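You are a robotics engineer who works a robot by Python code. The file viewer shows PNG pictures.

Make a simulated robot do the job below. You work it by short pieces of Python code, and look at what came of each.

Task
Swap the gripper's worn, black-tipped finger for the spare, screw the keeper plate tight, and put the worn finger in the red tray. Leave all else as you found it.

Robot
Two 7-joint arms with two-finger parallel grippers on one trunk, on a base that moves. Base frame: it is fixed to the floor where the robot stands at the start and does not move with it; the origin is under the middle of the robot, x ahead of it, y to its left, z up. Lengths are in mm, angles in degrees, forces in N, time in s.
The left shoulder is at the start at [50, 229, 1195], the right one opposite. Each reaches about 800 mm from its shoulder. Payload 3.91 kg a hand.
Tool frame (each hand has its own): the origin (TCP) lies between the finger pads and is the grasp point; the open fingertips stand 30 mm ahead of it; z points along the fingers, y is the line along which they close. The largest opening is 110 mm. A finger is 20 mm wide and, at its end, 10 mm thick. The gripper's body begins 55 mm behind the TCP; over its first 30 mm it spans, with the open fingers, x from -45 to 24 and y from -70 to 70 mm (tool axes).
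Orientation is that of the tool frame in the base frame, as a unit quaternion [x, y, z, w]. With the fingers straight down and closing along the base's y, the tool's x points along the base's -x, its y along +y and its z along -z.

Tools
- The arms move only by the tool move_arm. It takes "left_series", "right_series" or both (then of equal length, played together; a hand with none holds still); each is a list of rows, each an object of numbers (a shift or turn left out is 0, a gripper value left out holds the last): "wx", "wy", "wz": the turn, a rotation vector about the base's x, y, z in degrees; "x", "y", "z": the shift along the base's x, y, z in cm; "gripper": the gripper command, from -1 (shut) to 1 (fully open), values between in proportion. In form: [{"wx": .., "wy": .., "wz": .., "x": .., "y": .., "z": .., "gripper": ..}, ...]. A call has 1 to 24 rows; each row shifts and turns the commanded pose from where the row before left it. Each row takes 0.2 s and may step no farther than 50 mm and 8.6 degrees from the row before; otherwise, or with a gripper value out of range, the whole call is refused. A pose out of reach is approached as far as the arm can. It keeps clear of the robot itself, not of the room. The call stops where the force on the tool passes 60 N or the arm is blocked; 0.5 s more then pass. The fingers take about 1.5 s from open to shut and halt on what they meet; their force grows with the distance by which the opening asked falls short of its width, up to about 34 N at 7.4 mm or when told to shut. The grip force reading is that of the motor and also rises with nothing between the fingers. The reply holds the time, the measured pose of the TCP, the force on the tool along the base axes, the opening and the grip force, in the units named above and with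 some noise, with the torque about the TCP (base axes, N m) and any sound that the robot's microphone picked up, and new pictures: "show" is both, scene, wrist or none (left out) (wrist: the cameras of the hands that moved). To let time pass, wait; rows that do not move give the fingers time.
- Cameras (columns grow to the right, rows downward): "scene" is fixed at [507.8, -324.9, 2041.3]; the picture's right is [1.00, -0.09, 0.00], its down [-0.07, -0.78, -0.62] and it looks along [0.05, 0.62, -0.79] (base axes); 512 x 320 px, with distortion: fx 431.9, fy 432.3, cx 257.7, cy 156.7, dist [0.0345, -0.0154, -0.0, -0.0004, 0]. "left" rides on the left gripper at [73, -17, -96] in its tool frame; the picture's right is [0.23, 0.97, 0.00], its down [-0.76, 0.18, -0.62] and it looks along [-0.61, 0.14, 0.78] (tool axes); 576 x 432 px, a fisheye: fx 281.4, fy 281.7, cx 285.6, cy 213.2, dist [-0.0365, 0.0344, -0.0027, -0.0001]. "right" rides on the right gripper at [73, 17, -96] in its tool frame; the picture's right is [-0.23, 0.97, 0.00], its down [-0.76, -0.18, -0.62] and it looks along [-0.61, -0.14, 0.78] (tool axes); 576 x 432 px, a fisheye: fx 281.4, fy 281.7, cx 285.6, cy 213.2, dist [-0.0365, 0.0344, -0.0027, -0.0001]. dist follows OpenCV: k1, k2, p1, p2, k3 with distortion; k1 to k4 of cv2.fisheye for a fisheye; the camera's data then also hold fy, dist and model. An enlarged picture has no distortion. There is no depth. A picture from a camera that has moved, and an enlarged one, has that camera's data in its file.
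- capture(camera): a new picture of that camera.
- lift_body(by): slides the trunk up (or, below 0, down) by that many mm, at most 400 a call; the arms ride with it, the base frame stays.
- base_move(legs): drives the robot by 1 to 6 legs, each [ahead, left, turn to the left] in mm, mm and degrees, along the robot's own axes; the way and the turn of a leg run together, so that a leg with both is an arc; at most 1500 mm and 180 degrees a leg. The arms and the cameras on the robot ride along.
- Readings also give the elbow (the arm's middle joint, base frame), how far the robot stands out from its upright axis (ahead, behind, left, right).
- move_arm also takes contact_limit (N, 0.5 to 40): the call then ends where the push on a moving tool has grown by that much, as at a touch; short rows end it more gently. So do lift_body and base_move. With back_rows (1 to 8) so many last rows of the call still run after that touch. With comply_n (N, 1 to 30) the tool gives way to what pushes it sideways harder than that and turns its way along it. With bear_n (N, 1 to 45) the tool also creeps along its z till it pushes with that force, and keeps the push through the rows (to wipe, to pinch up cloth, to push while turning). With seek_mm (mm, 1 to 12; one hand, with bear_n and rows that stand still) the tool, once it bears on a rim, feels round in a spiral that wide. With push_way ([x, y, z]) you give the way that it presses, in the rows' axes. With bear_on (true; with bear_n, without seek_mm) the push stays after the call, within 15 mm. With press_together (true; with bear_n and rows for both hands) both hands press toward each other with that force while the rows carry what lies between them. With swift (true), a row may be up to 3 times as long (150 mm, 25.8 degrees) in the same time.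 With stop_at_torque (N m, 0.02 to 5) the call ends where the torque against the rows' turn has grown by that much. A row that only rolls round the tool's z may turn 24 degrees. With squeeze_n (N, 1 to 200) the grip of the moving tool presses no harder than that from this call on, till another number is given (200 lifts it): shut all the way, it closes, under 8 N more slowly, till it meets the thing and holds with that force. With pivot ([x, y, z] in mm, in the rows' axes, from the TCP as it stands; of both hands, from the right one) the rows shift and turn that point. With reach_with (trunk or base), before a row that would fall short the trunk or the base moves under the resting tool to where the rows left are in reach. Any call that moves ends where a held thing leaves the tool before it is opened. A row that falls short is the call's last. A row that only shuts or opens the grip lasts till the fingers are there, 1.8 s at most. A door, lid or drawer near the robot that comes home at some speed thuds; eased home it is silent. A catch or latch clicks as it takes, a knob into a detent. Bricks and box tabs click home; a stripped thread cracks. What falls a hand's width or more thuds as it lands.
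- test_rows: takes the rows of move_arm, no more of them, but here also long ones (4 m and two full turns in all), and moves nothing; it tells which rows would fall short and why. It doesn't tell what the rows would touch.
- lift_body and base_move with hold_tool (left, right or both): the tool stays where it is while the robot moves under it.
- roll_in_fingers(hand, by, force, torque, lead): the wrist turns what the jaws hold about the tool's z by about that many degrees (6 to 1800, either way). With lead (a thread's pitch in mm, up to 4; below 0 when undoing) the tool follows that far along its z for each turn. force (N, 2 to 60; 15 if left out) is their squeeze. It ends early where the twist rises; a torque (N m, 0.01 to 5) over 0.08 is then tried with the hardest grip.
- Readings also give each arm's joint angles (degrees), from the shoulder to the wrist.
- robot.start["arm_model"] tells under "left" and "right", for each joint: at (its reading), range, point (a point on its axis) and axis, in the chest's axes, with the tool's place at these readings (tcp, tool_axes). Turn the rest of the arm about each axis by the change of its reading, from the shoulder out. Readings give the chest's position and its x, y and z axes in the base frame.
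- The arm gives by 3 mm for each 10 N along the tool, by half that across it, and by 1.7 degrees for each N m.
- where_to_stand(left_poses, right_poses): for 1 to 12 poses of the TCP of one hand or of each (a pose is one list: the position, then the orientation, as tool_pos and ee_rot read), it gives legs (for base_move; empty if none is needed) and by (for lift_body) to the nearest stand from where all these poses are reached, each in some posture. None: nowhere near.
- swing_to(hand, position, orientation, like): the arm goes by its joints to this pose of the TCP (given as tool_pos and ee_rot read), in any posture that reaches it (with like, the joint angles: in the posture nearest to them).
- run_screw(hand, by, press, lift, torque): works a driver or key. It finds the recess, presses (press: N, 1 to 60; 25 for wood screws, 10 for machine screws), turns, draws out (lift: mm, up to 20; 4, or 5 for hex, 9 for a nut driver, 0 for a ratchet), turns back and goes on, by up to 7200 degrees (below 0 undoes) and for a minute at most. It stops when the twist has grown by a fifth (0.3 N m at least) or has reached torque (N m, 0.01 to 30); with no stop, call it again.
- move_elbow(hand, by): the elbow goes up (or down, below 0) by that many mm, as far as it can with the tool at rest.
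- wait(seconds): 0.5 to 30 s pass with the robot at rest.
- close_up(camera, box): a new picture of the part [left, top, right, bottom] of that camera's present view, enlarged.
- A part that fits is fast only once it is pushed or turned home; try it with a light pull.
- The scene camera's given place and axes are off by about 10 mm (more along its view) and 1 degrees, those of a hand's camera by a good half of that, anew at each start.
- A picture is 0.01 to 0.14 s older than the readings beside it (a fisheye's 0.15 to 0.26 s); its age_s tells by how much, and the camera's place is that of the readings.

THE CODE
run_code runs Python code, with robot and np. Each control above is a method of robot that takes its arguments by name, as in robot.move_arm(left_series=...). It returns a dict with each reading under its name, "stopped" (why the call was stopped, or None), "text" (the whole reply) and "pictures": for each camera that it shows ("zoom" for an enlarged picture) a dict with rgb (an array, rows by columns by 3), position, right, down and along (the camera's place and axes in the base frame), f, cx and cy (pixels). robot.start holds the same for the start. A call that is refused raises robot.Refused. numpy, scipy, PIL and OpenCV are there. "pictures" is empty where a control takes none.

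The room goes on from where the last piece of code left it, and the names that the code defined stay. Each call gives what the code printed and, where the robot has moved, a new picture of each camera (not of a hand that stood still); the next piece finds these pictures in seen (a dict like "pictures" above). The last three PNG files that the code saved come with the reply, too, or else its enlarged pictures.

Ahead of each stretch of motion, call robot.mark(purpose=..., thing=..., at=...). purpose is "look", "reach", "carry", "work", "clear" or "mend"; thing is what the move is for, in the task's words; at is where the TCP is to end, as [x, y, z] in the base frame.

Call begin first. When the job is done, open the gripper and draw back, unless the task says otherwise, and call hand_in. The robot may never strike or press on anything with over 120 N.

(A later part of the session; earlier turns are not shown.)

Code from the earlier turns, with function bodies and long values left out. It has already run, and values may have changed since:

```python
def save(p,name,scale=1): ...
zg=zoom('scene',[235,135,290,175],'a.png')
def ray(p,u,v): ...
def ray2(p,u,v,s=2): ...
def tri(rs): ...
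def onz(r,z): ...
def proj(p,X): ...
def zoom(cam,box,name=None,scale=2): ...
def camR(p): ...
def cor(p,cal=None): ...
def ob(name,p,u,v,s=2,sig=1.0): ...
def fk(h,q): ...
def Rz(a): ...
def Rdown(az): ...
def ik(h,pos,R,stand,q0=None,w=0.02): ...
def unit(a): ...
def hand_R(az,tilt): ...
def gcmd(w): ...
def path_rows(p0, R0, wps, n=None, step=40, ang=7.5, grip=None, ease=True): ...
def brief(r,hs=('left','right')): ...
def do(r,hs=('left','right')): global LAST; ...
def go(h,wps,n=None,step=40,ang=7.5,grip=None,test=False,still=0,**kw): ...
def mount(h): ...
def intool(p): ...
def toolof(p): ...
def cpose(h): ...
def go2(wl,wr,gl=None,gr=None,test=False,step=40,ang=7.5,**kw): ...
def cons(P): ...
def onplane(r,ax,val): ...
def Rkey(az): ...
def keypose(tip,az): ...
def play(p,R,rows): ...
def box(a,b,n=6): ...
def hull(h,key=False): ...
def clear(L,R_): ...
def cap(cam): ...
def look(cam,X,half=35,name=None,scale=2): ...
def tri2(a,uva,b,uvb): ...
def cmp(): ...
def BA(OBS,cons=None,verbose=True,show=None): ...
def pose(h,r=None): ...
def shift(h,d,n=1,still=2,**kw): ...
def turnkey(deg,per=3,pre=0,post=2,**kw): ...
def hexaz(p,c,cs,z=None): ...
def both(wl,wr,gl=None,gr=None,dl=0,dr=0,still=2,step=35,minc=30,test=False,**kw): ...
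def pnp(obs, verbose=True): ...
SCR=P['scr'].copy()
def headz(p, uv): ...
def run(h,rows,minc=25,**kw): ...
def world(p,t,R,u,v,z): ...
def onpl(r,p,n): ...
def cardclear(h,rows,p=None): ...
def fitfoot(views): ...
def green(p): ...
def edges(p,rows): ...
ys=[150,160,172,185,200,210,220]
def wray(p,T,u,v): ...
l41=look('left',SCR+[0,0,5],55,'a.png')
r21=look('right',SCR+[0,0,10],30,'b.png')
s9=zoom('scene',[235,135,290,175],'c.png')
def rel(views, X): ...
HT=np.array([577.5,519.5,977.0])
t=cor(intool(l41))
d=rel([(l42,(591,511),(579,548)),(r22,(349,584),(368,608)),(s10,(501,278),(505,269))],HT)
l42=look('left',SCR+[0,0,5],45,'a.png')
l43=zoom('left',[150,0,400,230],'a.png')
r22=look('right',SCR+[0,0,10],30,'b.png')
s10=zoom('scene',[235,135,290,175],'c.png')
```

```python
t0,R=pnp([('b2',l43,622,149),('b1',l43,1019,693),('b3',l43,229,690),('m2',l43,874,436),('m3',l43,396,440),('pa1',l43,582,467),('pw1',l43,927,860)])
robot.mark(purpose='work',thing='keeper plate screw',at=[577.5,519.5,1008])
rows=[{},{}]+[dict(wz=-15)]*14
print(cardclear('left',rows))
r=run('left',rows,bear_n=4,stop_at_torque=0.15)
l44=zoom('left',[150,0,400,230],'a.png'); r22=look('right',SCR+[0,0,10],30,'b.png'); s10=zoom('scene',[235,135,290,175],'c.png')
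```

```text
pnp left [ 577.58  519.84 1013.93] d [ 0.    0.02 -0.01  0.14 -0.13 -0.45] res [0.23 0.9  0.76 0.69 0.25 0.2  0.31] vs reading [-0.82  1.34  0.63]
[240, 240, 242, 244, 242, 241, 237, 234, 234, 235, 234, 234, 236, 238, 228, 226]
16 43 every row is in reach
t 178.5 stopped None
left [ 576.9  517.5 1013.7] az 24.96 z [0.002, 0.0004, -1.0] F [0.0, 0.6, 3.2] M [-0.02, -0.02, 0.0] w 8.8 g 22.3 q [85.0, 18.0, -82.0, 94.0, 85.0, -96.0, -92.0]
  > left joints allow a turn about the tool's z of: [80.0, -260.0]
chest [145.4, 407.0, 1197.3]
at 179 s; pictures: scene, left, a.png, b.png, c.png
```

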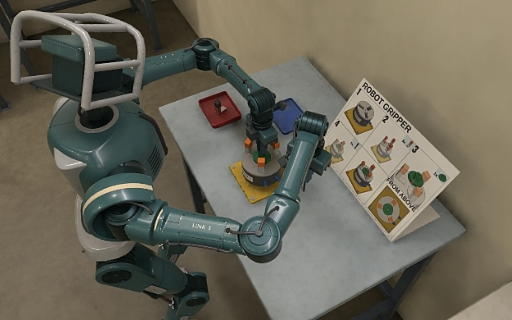

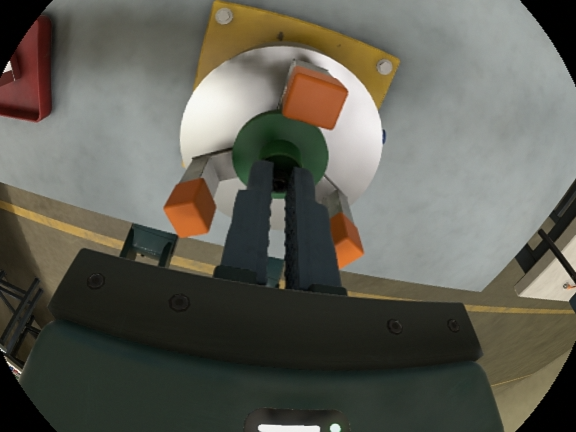

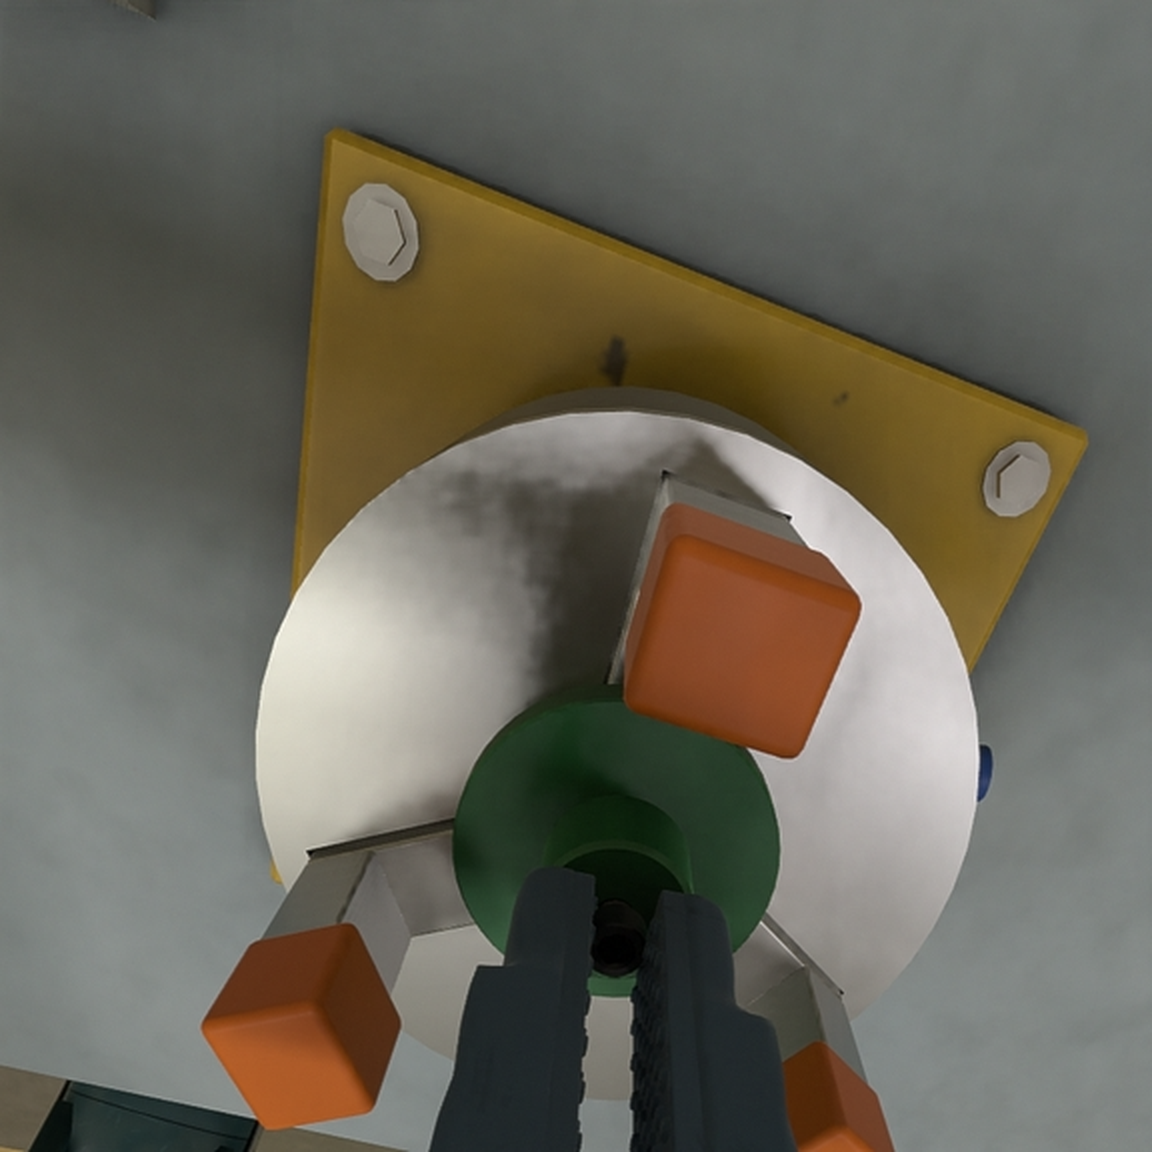

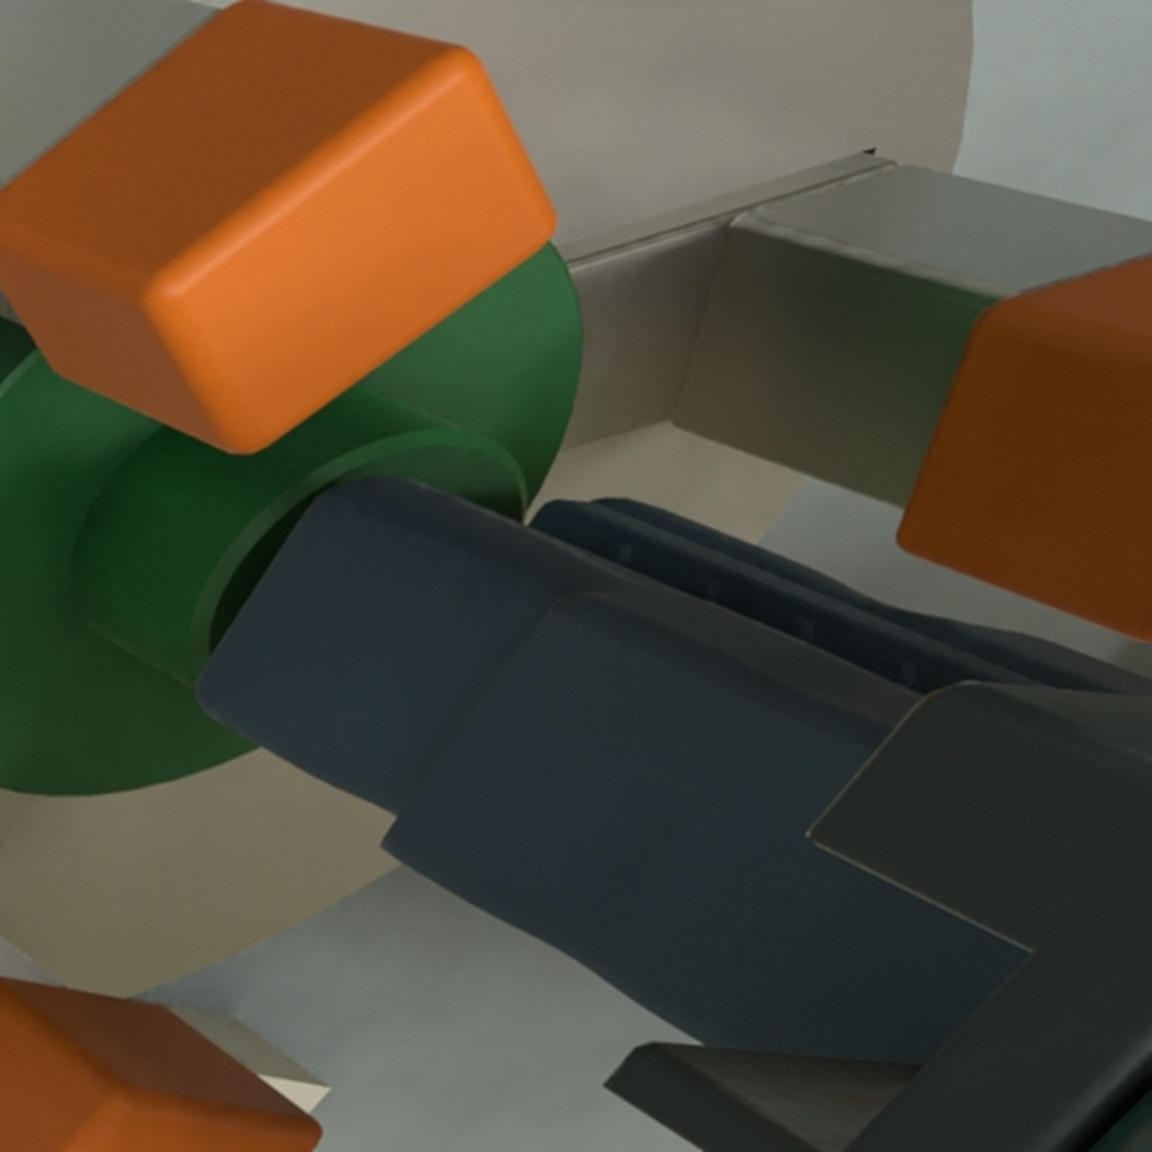

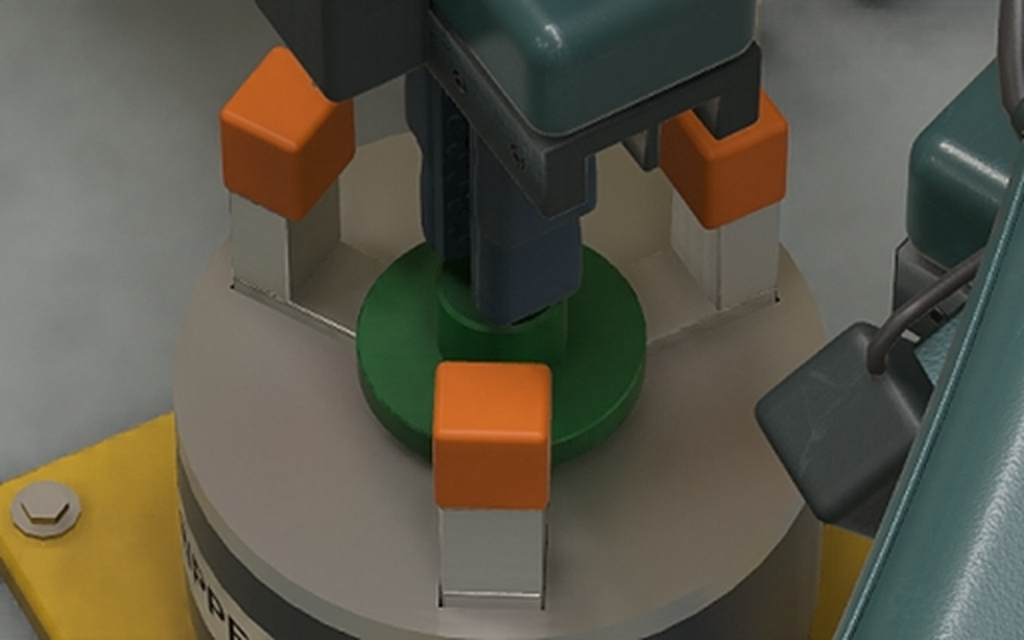

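```python
t1,R=pnp([('b4',l44,378,232),('b3',l44,1020,479),('pb2',l44,663,470),('pb1',l44,792,517),('pw2',l44,306,851),('pa1',l44,844,994)])
r=shift('left',[0,0,2.0],2,still=3)
```

```text
pnp left [ 574.44  522.4  1017.1 ] d [-0.18 -0.08 -0.45 -1.41  2.61  3.63] res [ 3.9   7.98  5.44  7.66 13.29 29.04] vs reading [-2.46  4.9   3.4 ]
t 179.6 stopped None
left [ 576.9  517.5 1013.7] az 25.07 z [0.002, 0.0004, -1.0] F [-0.5, -0.6, -2.2] M [0.0, 0.0, -0.06] w 8.8 g 22.3 q [85.0, 18.0, -82.0, 94.0, 85.0, -96.0, -92.0]
  > left_mean force: [0.54, 0.13, -1.92]
  > right_mean force: [0.13, -0.26, -0.15]
  > left joints allow a turn about the tool's z of: [80.0, -260.0]
chest [145.8, 407.0, 1197.3]
at 180 s; pictures: scene
```

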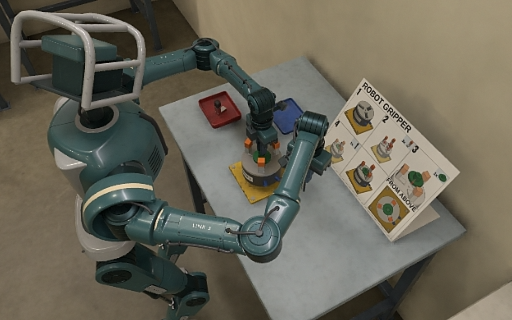

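```python
r=do(robot.move_arm(left_series=[dict(gripper=gcmd(17))]+[dict(wz=21)]*9+[{}]),('left',))
l45=zoom('left',[150,0,400,230],'a.png'); l46=look('left',SCR+[0,0,5],45,'b.png')
```

```text
t 182.3 stopped None
left [ 576.4  517.1 1014.2] az 214.19 z [-0.0007, -0.0044, -1.0] F [0.1, 0.3, 0.6] M [-0.01, -0.01, -0.02] w 16.8 g 0.0 q [79.0, 17.0, -76.0, 94.0, 80.0, -102.0, 97.0]
  > left joints allow a turn about the tool's z of: [270.0, -80.0]
chest [145.7, 406.9, 1197.3]
at 182 s; pictures: scene, left, a.png, b.png
```

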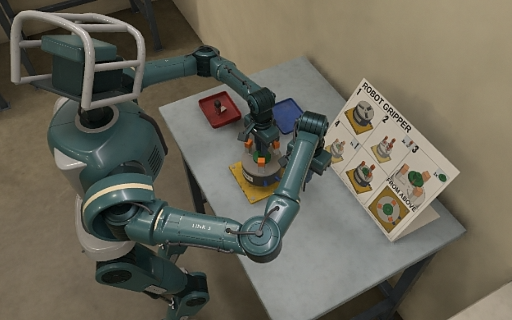

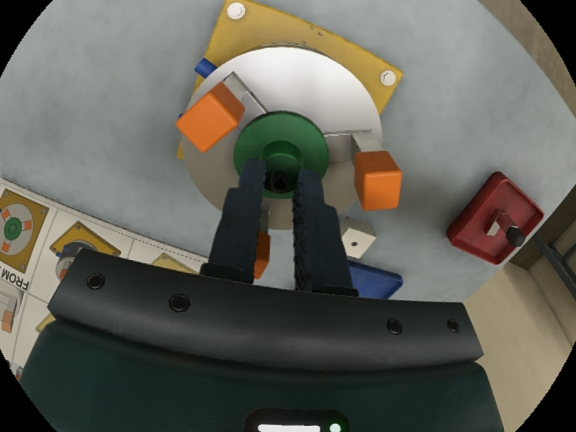

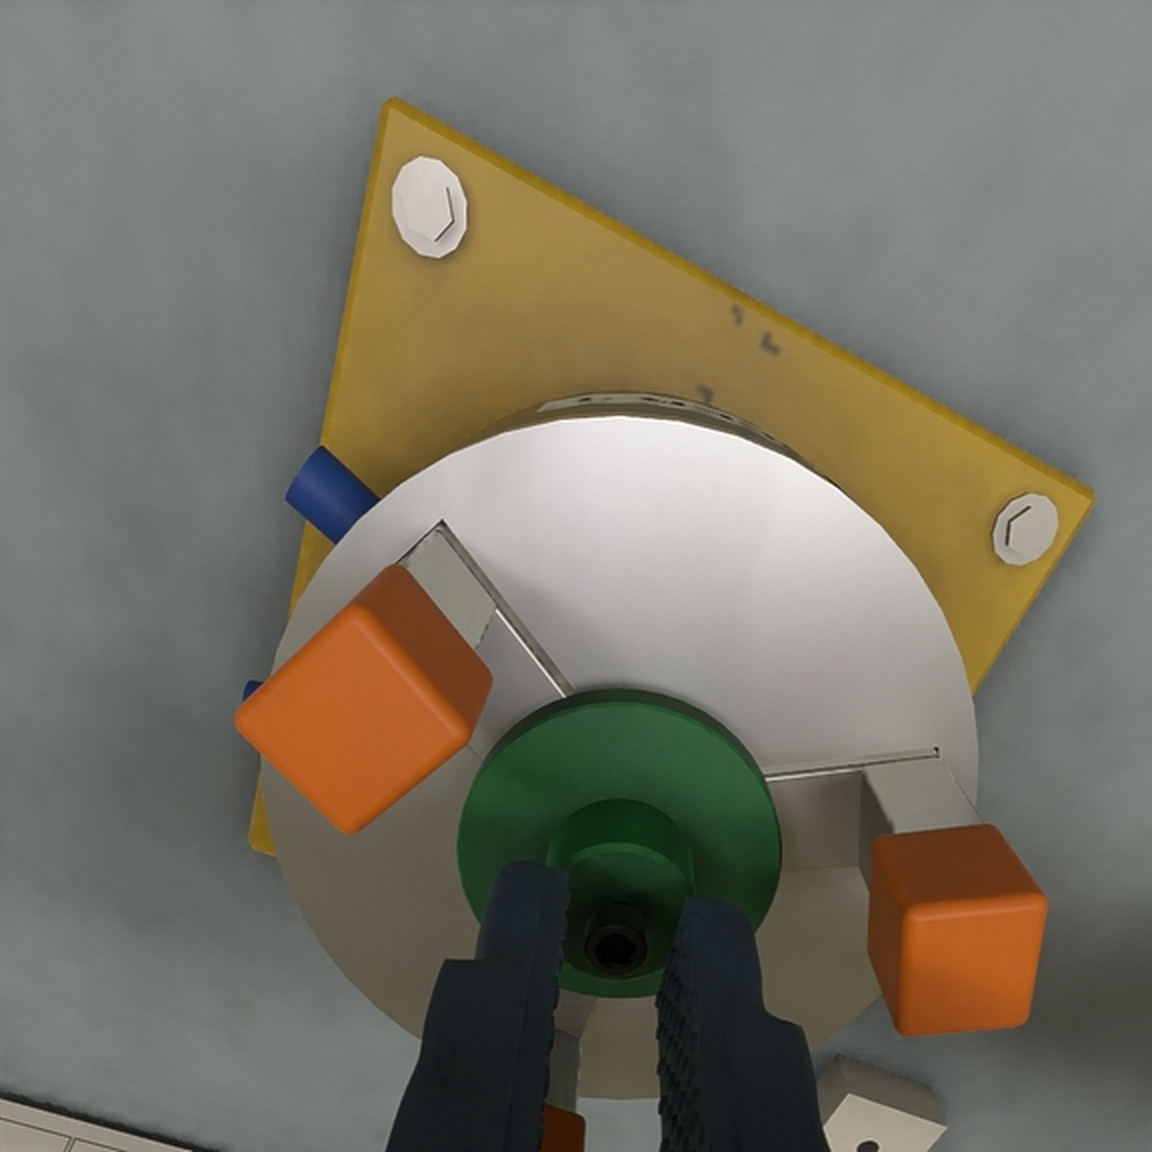

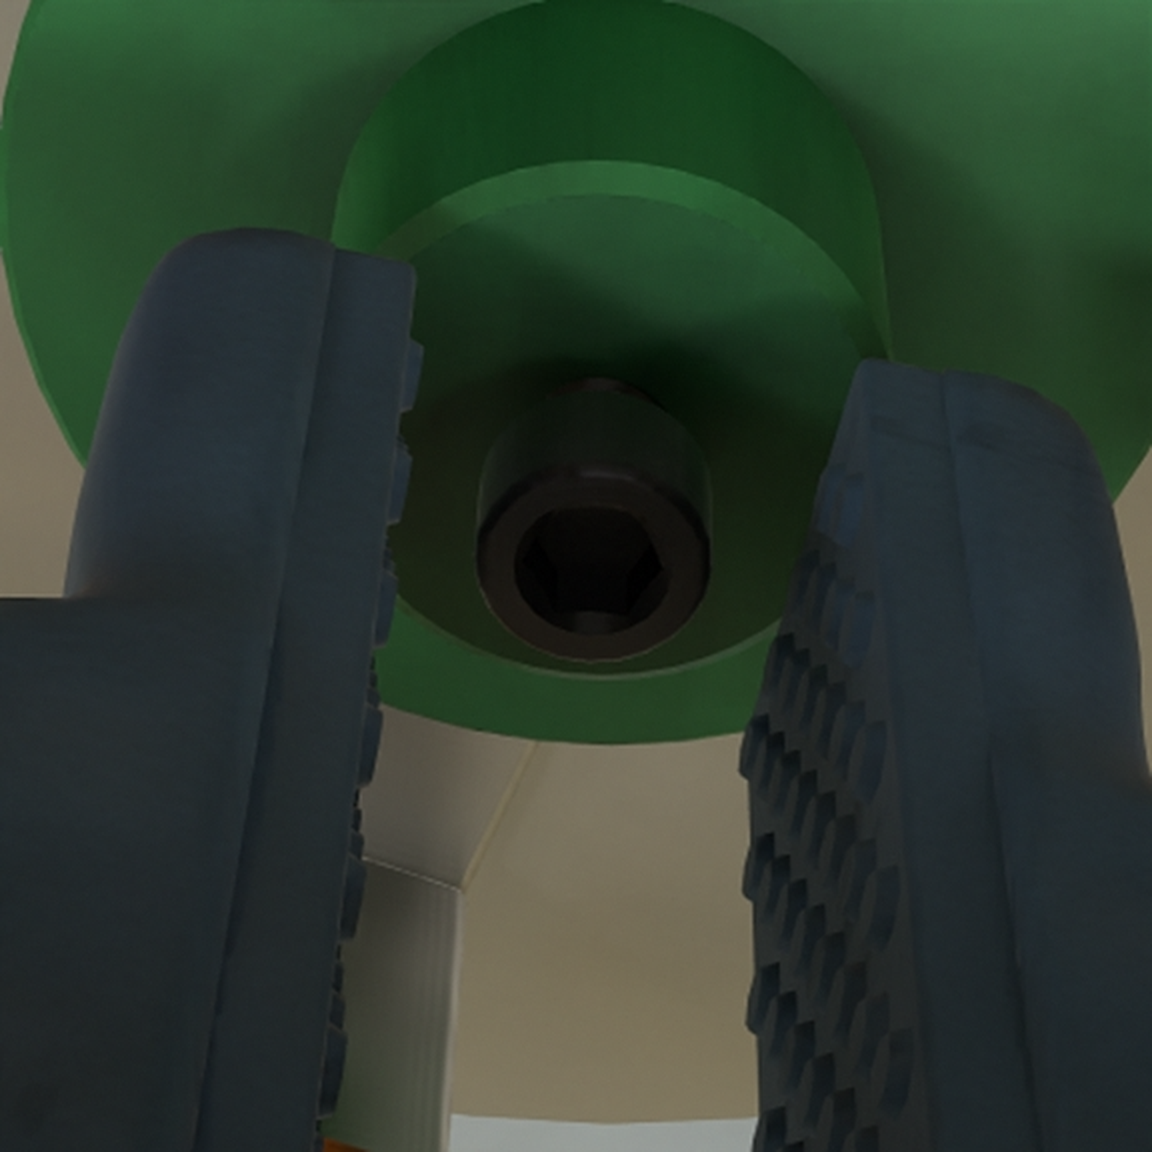

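```python
t,R=pnp([('b2',l45,427,206),('b1',l45,1029,529),('m2',l45,770,343),('m1',l45,705,393),('pa1',l45,443,519),('pw1',l45,938,746)])
print(R.T@(np.array([577.5,519.5,988])-t),headz(l46,(593,568)))
r=do(robot.roll_in_fingers(hand='left',by=1800,force=18,lead=1),('left',))
l47=look('left',SCR+[0,0,0],45,'a.png'); r22=look('right',SCR+[0,0,10],30,'b.png'); l48=zoom('left',[150,0,400,230],'c.png')
```

```text
pnp left [ 577.3   520.31 1013.92] d [ 0.08  0.01 -0.23  0.54  0.82  0.54] res [2.38 3.05 0.38 0.74 2.6  2.1 ] vs reading [ 0.9   3.21 -0.28]
[ 0.14 -0.72 25.93] [ 0.    0.14 25.83]
t 248.3 stopped it turns too hard, or the strokes slip, at about 0.21 N m
left [ 577.6  518.  1010.3] az 56.97 z [-0.0008, -0.0027, -1.0] F [-0.3, -0.1, -0.1] M [0.01, 0.0, -0.01] w 16.8 g 0.1 q [73.0, 15.0, -68.0, 94.0, 74.0, -108.0, -62.0]
  > left_mean force: [0.02, -0.41, 0.26]
  > right_mean force: [-0.05, -0.14, -0.14]
  > fingers rolled: 1642.0
  > strokes: 12
chest [145.1, 405.9, 1196.5]
at 248 s; pictures: scene, left, a.png, b.png, c.png
```

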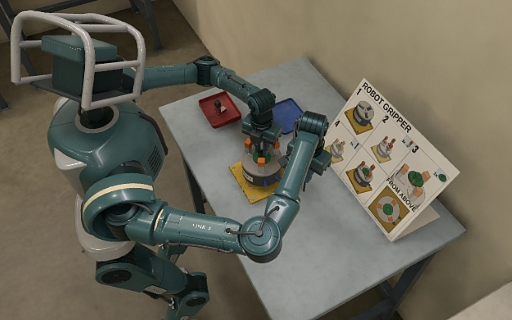

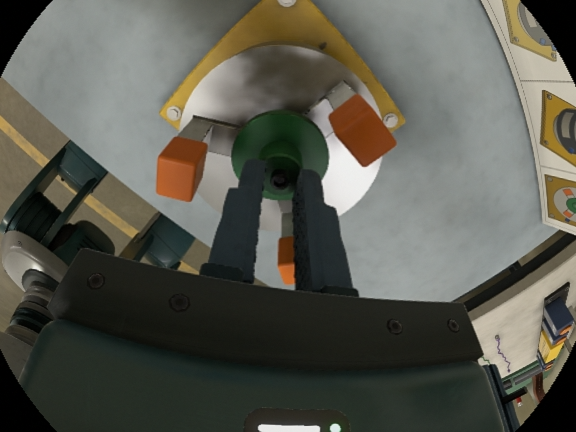

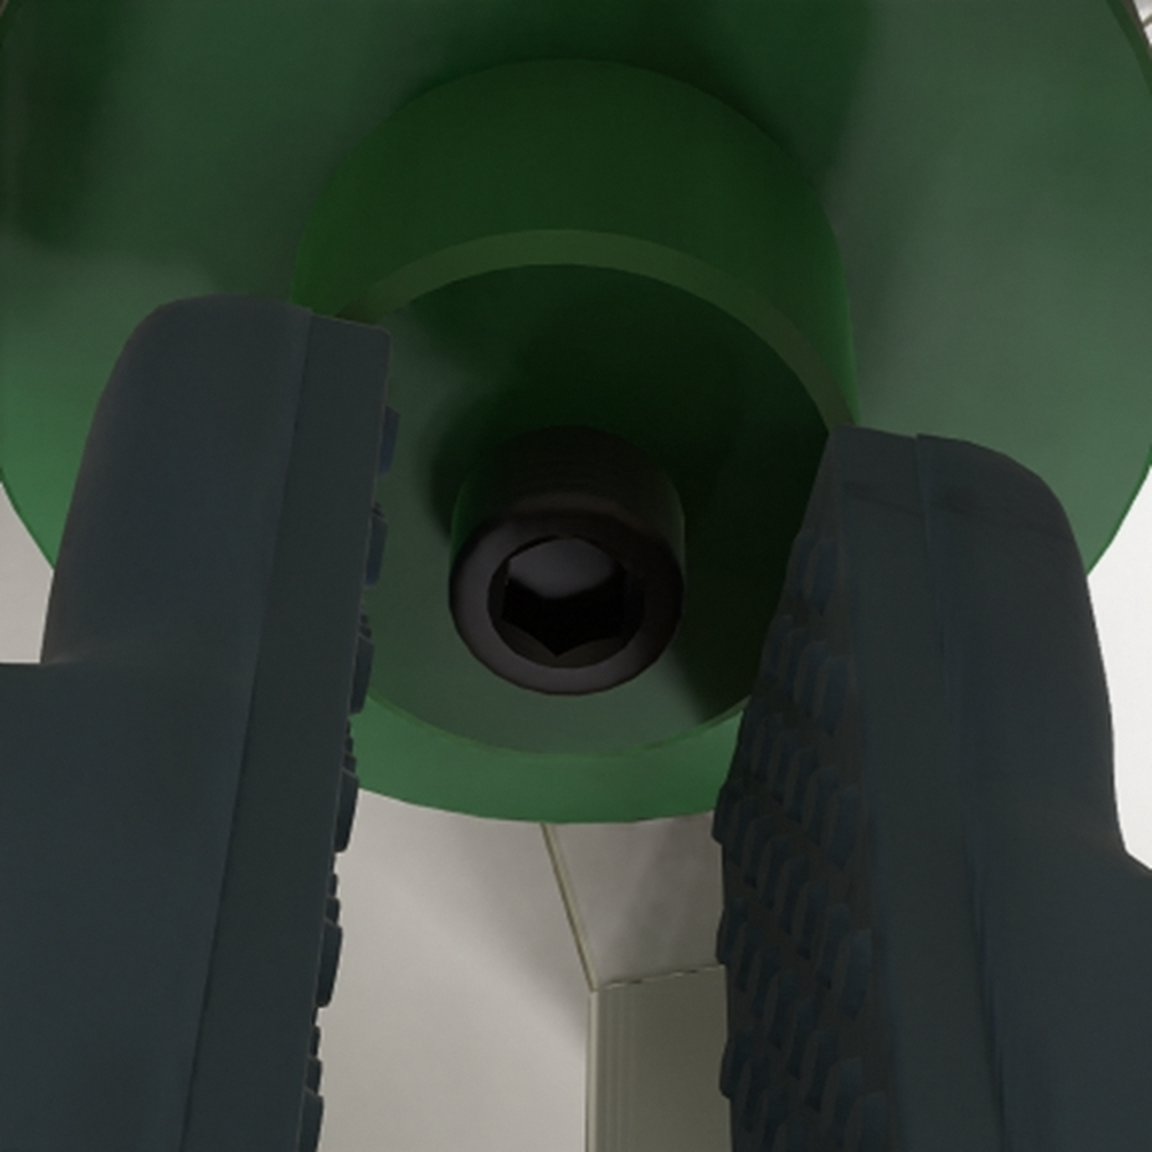

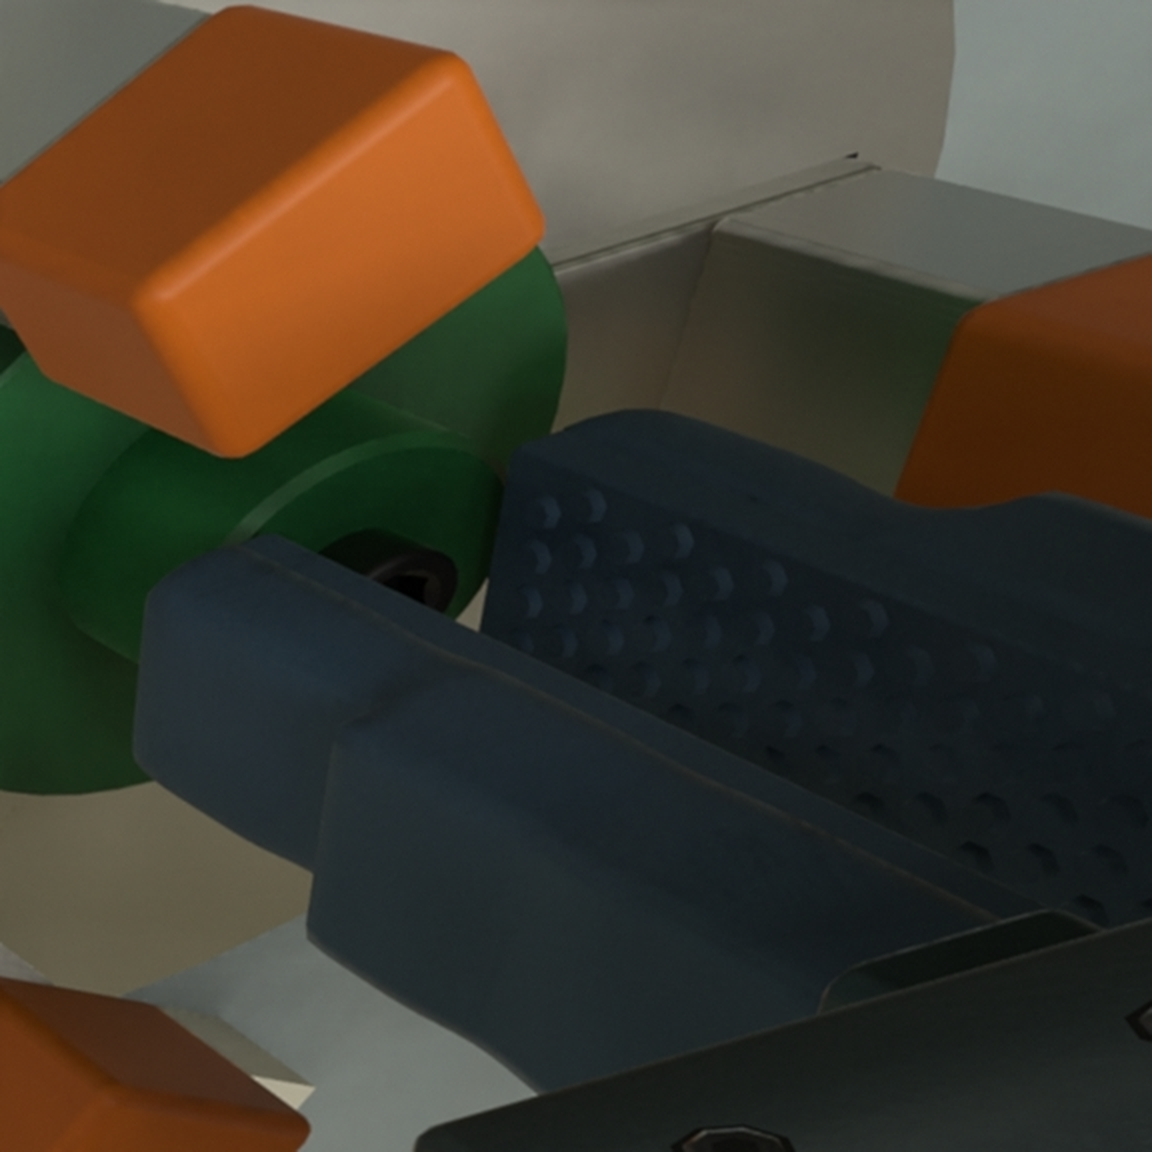

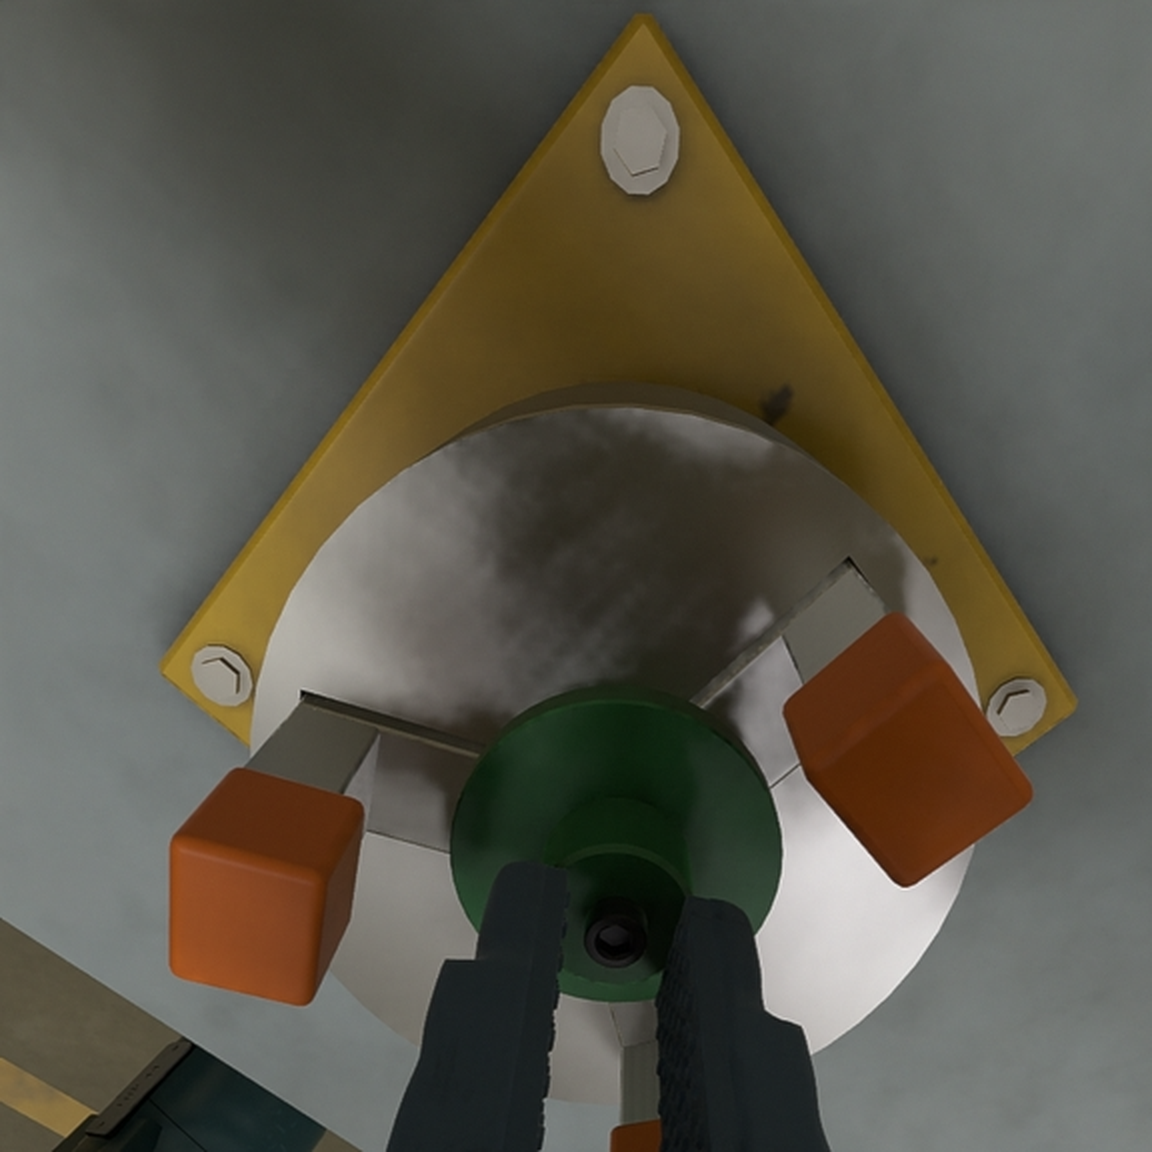

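```python
t,R=pnp([('b4',l48,640,139),('b1',l48,218,676),('b3',l48,1020,707),('pw2',l48,299,690),('pb2',l48,849,556)])
o,dd=wray(l47,(t,R),566,603); s_=((np.array([577.5,519.5])-o[:2])@dd[:2])/(dd[:2]@dd[:2]); print('head top',o+dd*s_)
hx=hexaz(l47,(566,603),[(556,656),(503,620),(621,634),(507,569)]); print(hx)
hz=np.degrees(np.angle(np.mean([np.exp(6j*np.radians(h[1])) for h in hx])))/6%60; KZ=hz+60*np.floor((240-hz)/60); print(hz,KZ)
KA=unit([0.002,0,1])
pl,Rl=pose('left');pr,Rr=pose('right')
wl=[(pl+[0,0,40],Rl),([584,620,1085],Rdown(105)),([590,730,1110],Rdown(160))]
wr=[keypose(SCR+[70,-110,42],(KZ+226)/2),keypose(SCR+[3,-5,38],KZ),keypose(SCR+[-1,0,7],KZ)]
robot.mark(purpose='carry',thing='hex key',at=wr[-1][0].tolist())
r=both(wl,wr,gl=24,dr=7,still=3)
r23=look('right',SCR+[0,0,5],35,'a.png'); l49=look('left',SCR+[0,0,5],15,'b.png')
```

```text
pnp left [ 577.41  518.89 1009.91] d [-0.03  0.02  0.01  0.65 -0.21 -1.21] res [0.28 0.86 0.96 0.17 0.72] vs reading [-0.19  0.89 -0.39]
head top [577.68 519.43 982.91]
[(2.66, 0.2), (2.77, 57.6), (2.75, 6.3), (2.93, 5.7)]
2.4663846846992983 182.4663846846993
18 [44, 55, 74, 91, 96, 107, 122, 118, 111, 103, 91, 81, 68, 51, 60, 60, 60, 60] every row is in reach
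t 252.0 stopped None
left [ 590.7  730.4 1111.5] az 160.08 z [-0.0046, -0.0032, -1.0] F [-0.2, 0.3, -0.3] M [0.0, 0.03, 0.0] w 23.6 g 0.1 q [94.0, 42.0, -77.0, 89.0, 93.0, -106.0, 15.0]
right [ 580.8  518.9 1078.4] az 182.64 z [-0.002, -0.0, -1.0] F [0.1, 0.6, -0.6] M [-0.01, 0.0, 0.0] w 4.4 g 34.1 q [96.0, 10.0, -84.0, 86.0, -85.0, 97.0, -95.0]
  > left_mean force: [-0.02, -0.21, 0.1]
  > right_mean force: [-0.05, 0.23, -0.49]
  > left joints allow a turn about the tool's z of: [180.0, -150.0]
  > right joints allow a turn about the tool's z of: [270.0, -70.0]
chest [145.2, 405.9, 1196.1]
at 252 s; pictures: scene, right, left, a.png, b.png
```

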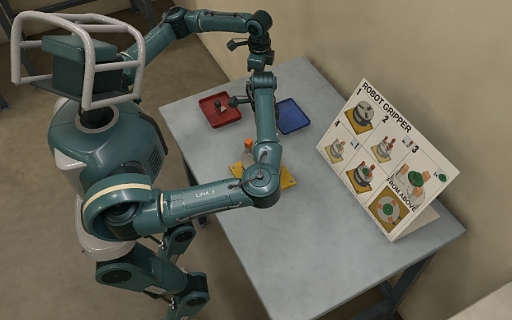

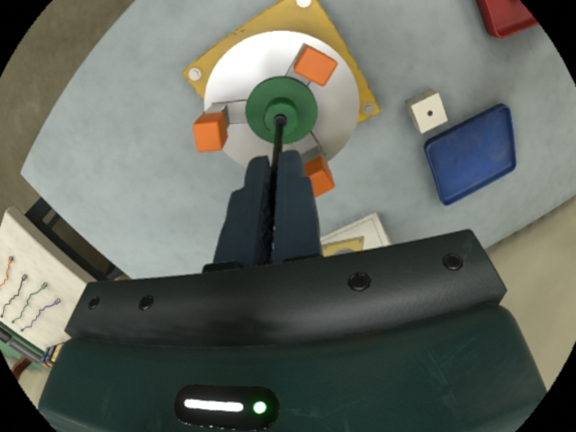

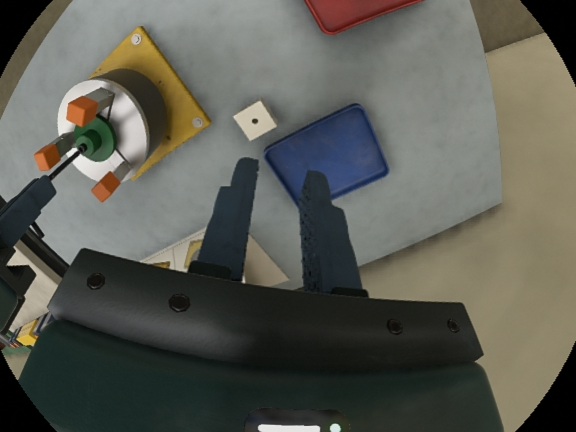

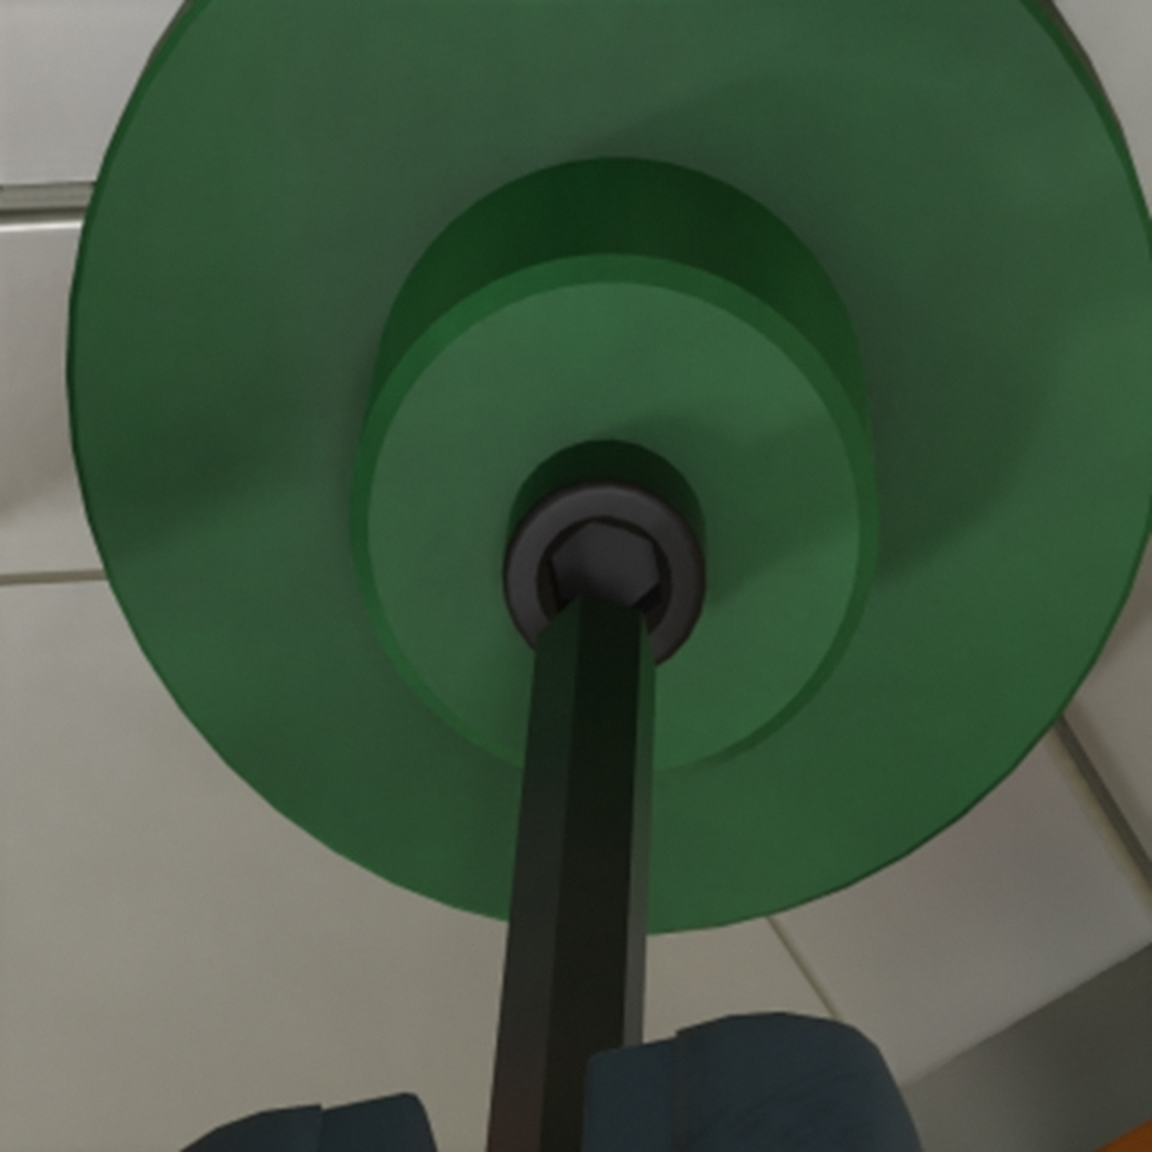

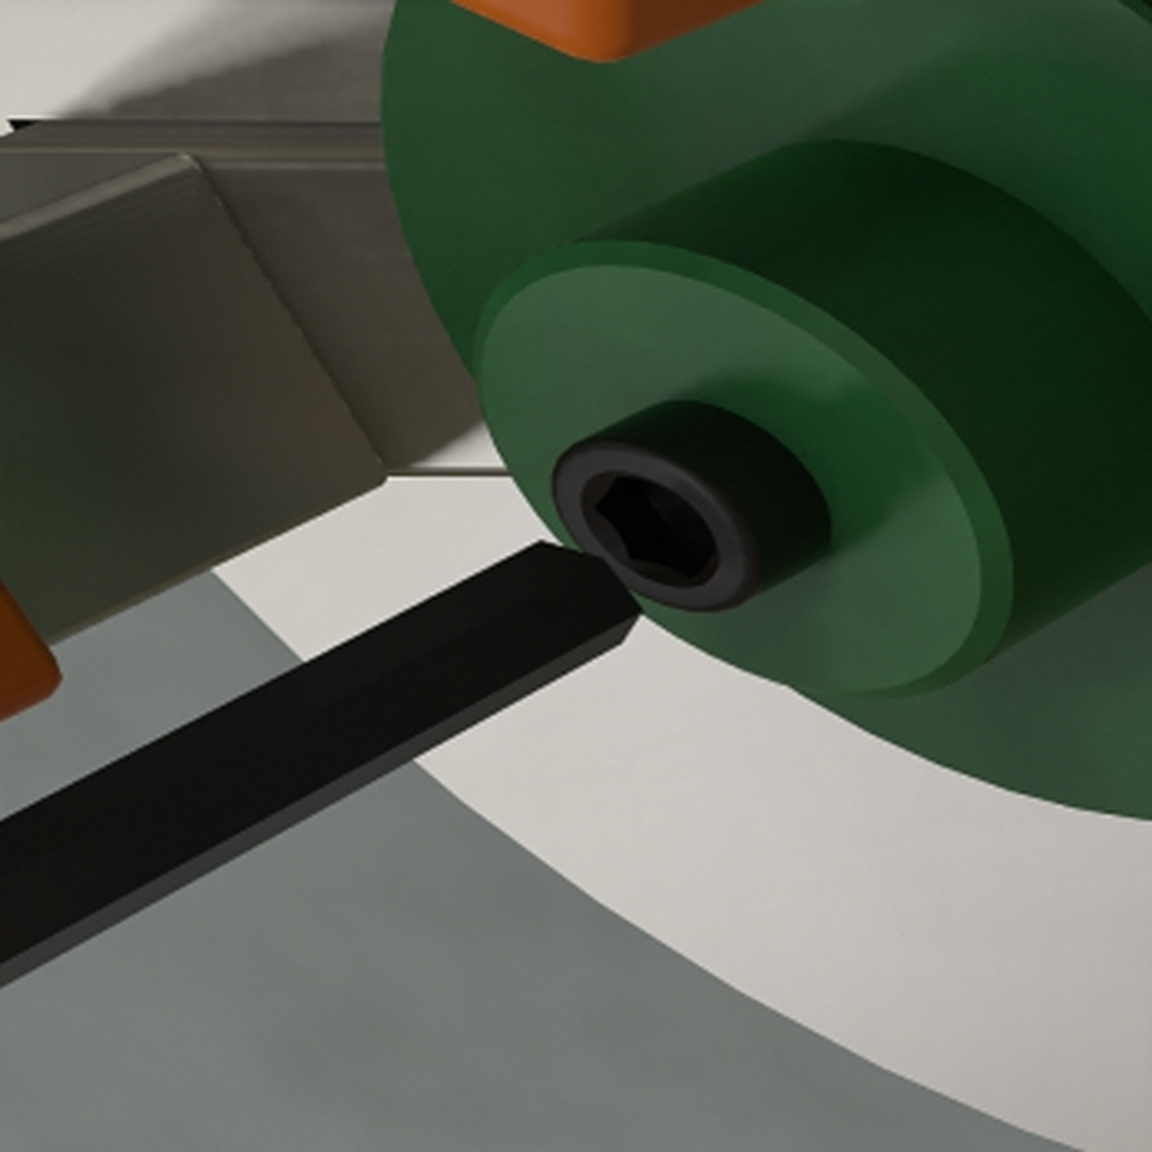

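```python
d=rel([(r23,(604,580),(597,649)),(l49,(650,528),(581,592))],SCR)
print(hexaz(r23,(604,577),[(594,519),(655,541),(550,557)]),hexaz(r23,(597,649),[(582,593),(537,631),(642,612)],z=989))
print(hexaz(l49,(654,526),[(593,506),(632,559),(693,579),(717,547),(617,474)]),hexaz(l49,(581,592),[(540,540),(604,559),(643,610),(622,643)],z=989))
assert np.hypot(*d[:2])<3
pr,Rr=pose('right'); mv=np.array([-d[0],-d[1],-(d[2]-1.8)])/20
robot.mark(purpose='work',thing='keeper plate screw',at=(pr+[-d[0],-d[1],-9]).tolist())
r=do(robot.move_arm(right_series=[dict(x=mv[0],y=mv[1],z=mv[2])]*2+[{}]*2),('right',))
r24=look('right',SCR+[0,0,5],35,'a.png'); l50=look('left',SCR+[0,0,5],15,'b.png')
```

```text
rel [ 1.23 -0.44  5.59] [0.01, 0.01]
[(2.8, 59.1), (3.0, 55.2), (2.74, 59.6)] [(2.73, 4.1), (2.93, 3.1), (2.76, 59.6)]
[(2.88, 0.3), (2.91, 2.5), (3.01, 1.2), (2.99, 59.9), (2.9, 59.9)] [(2.9, 3.1), (2.91, 1.8), (2.9, 2.9), (2.9, 3.9)]
t 252.9 stopped None
right [ 579.7  518.6 1074.5] az 182.64 z [-0.004, -0.0001, -1.0] F [-0.4, 0.3, -0.6] M [0.03, 0.02, -0.01] w 4.4 g 34.1 q [95.0, 10.0, -84.0, 86.0, -85.0, 97.0, -95.0]
  > left_mean force: [-0.18, -0.25, 0.03]
  > right_mean force: [0.15, 0.39, -0.08]
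  > right joints allow a turn about the tool's z of: [270.0, -70.0]
chest [145.1, 405.9, 1196.1]
at 253 s; pictures: scene, right, a.png, b.png
```

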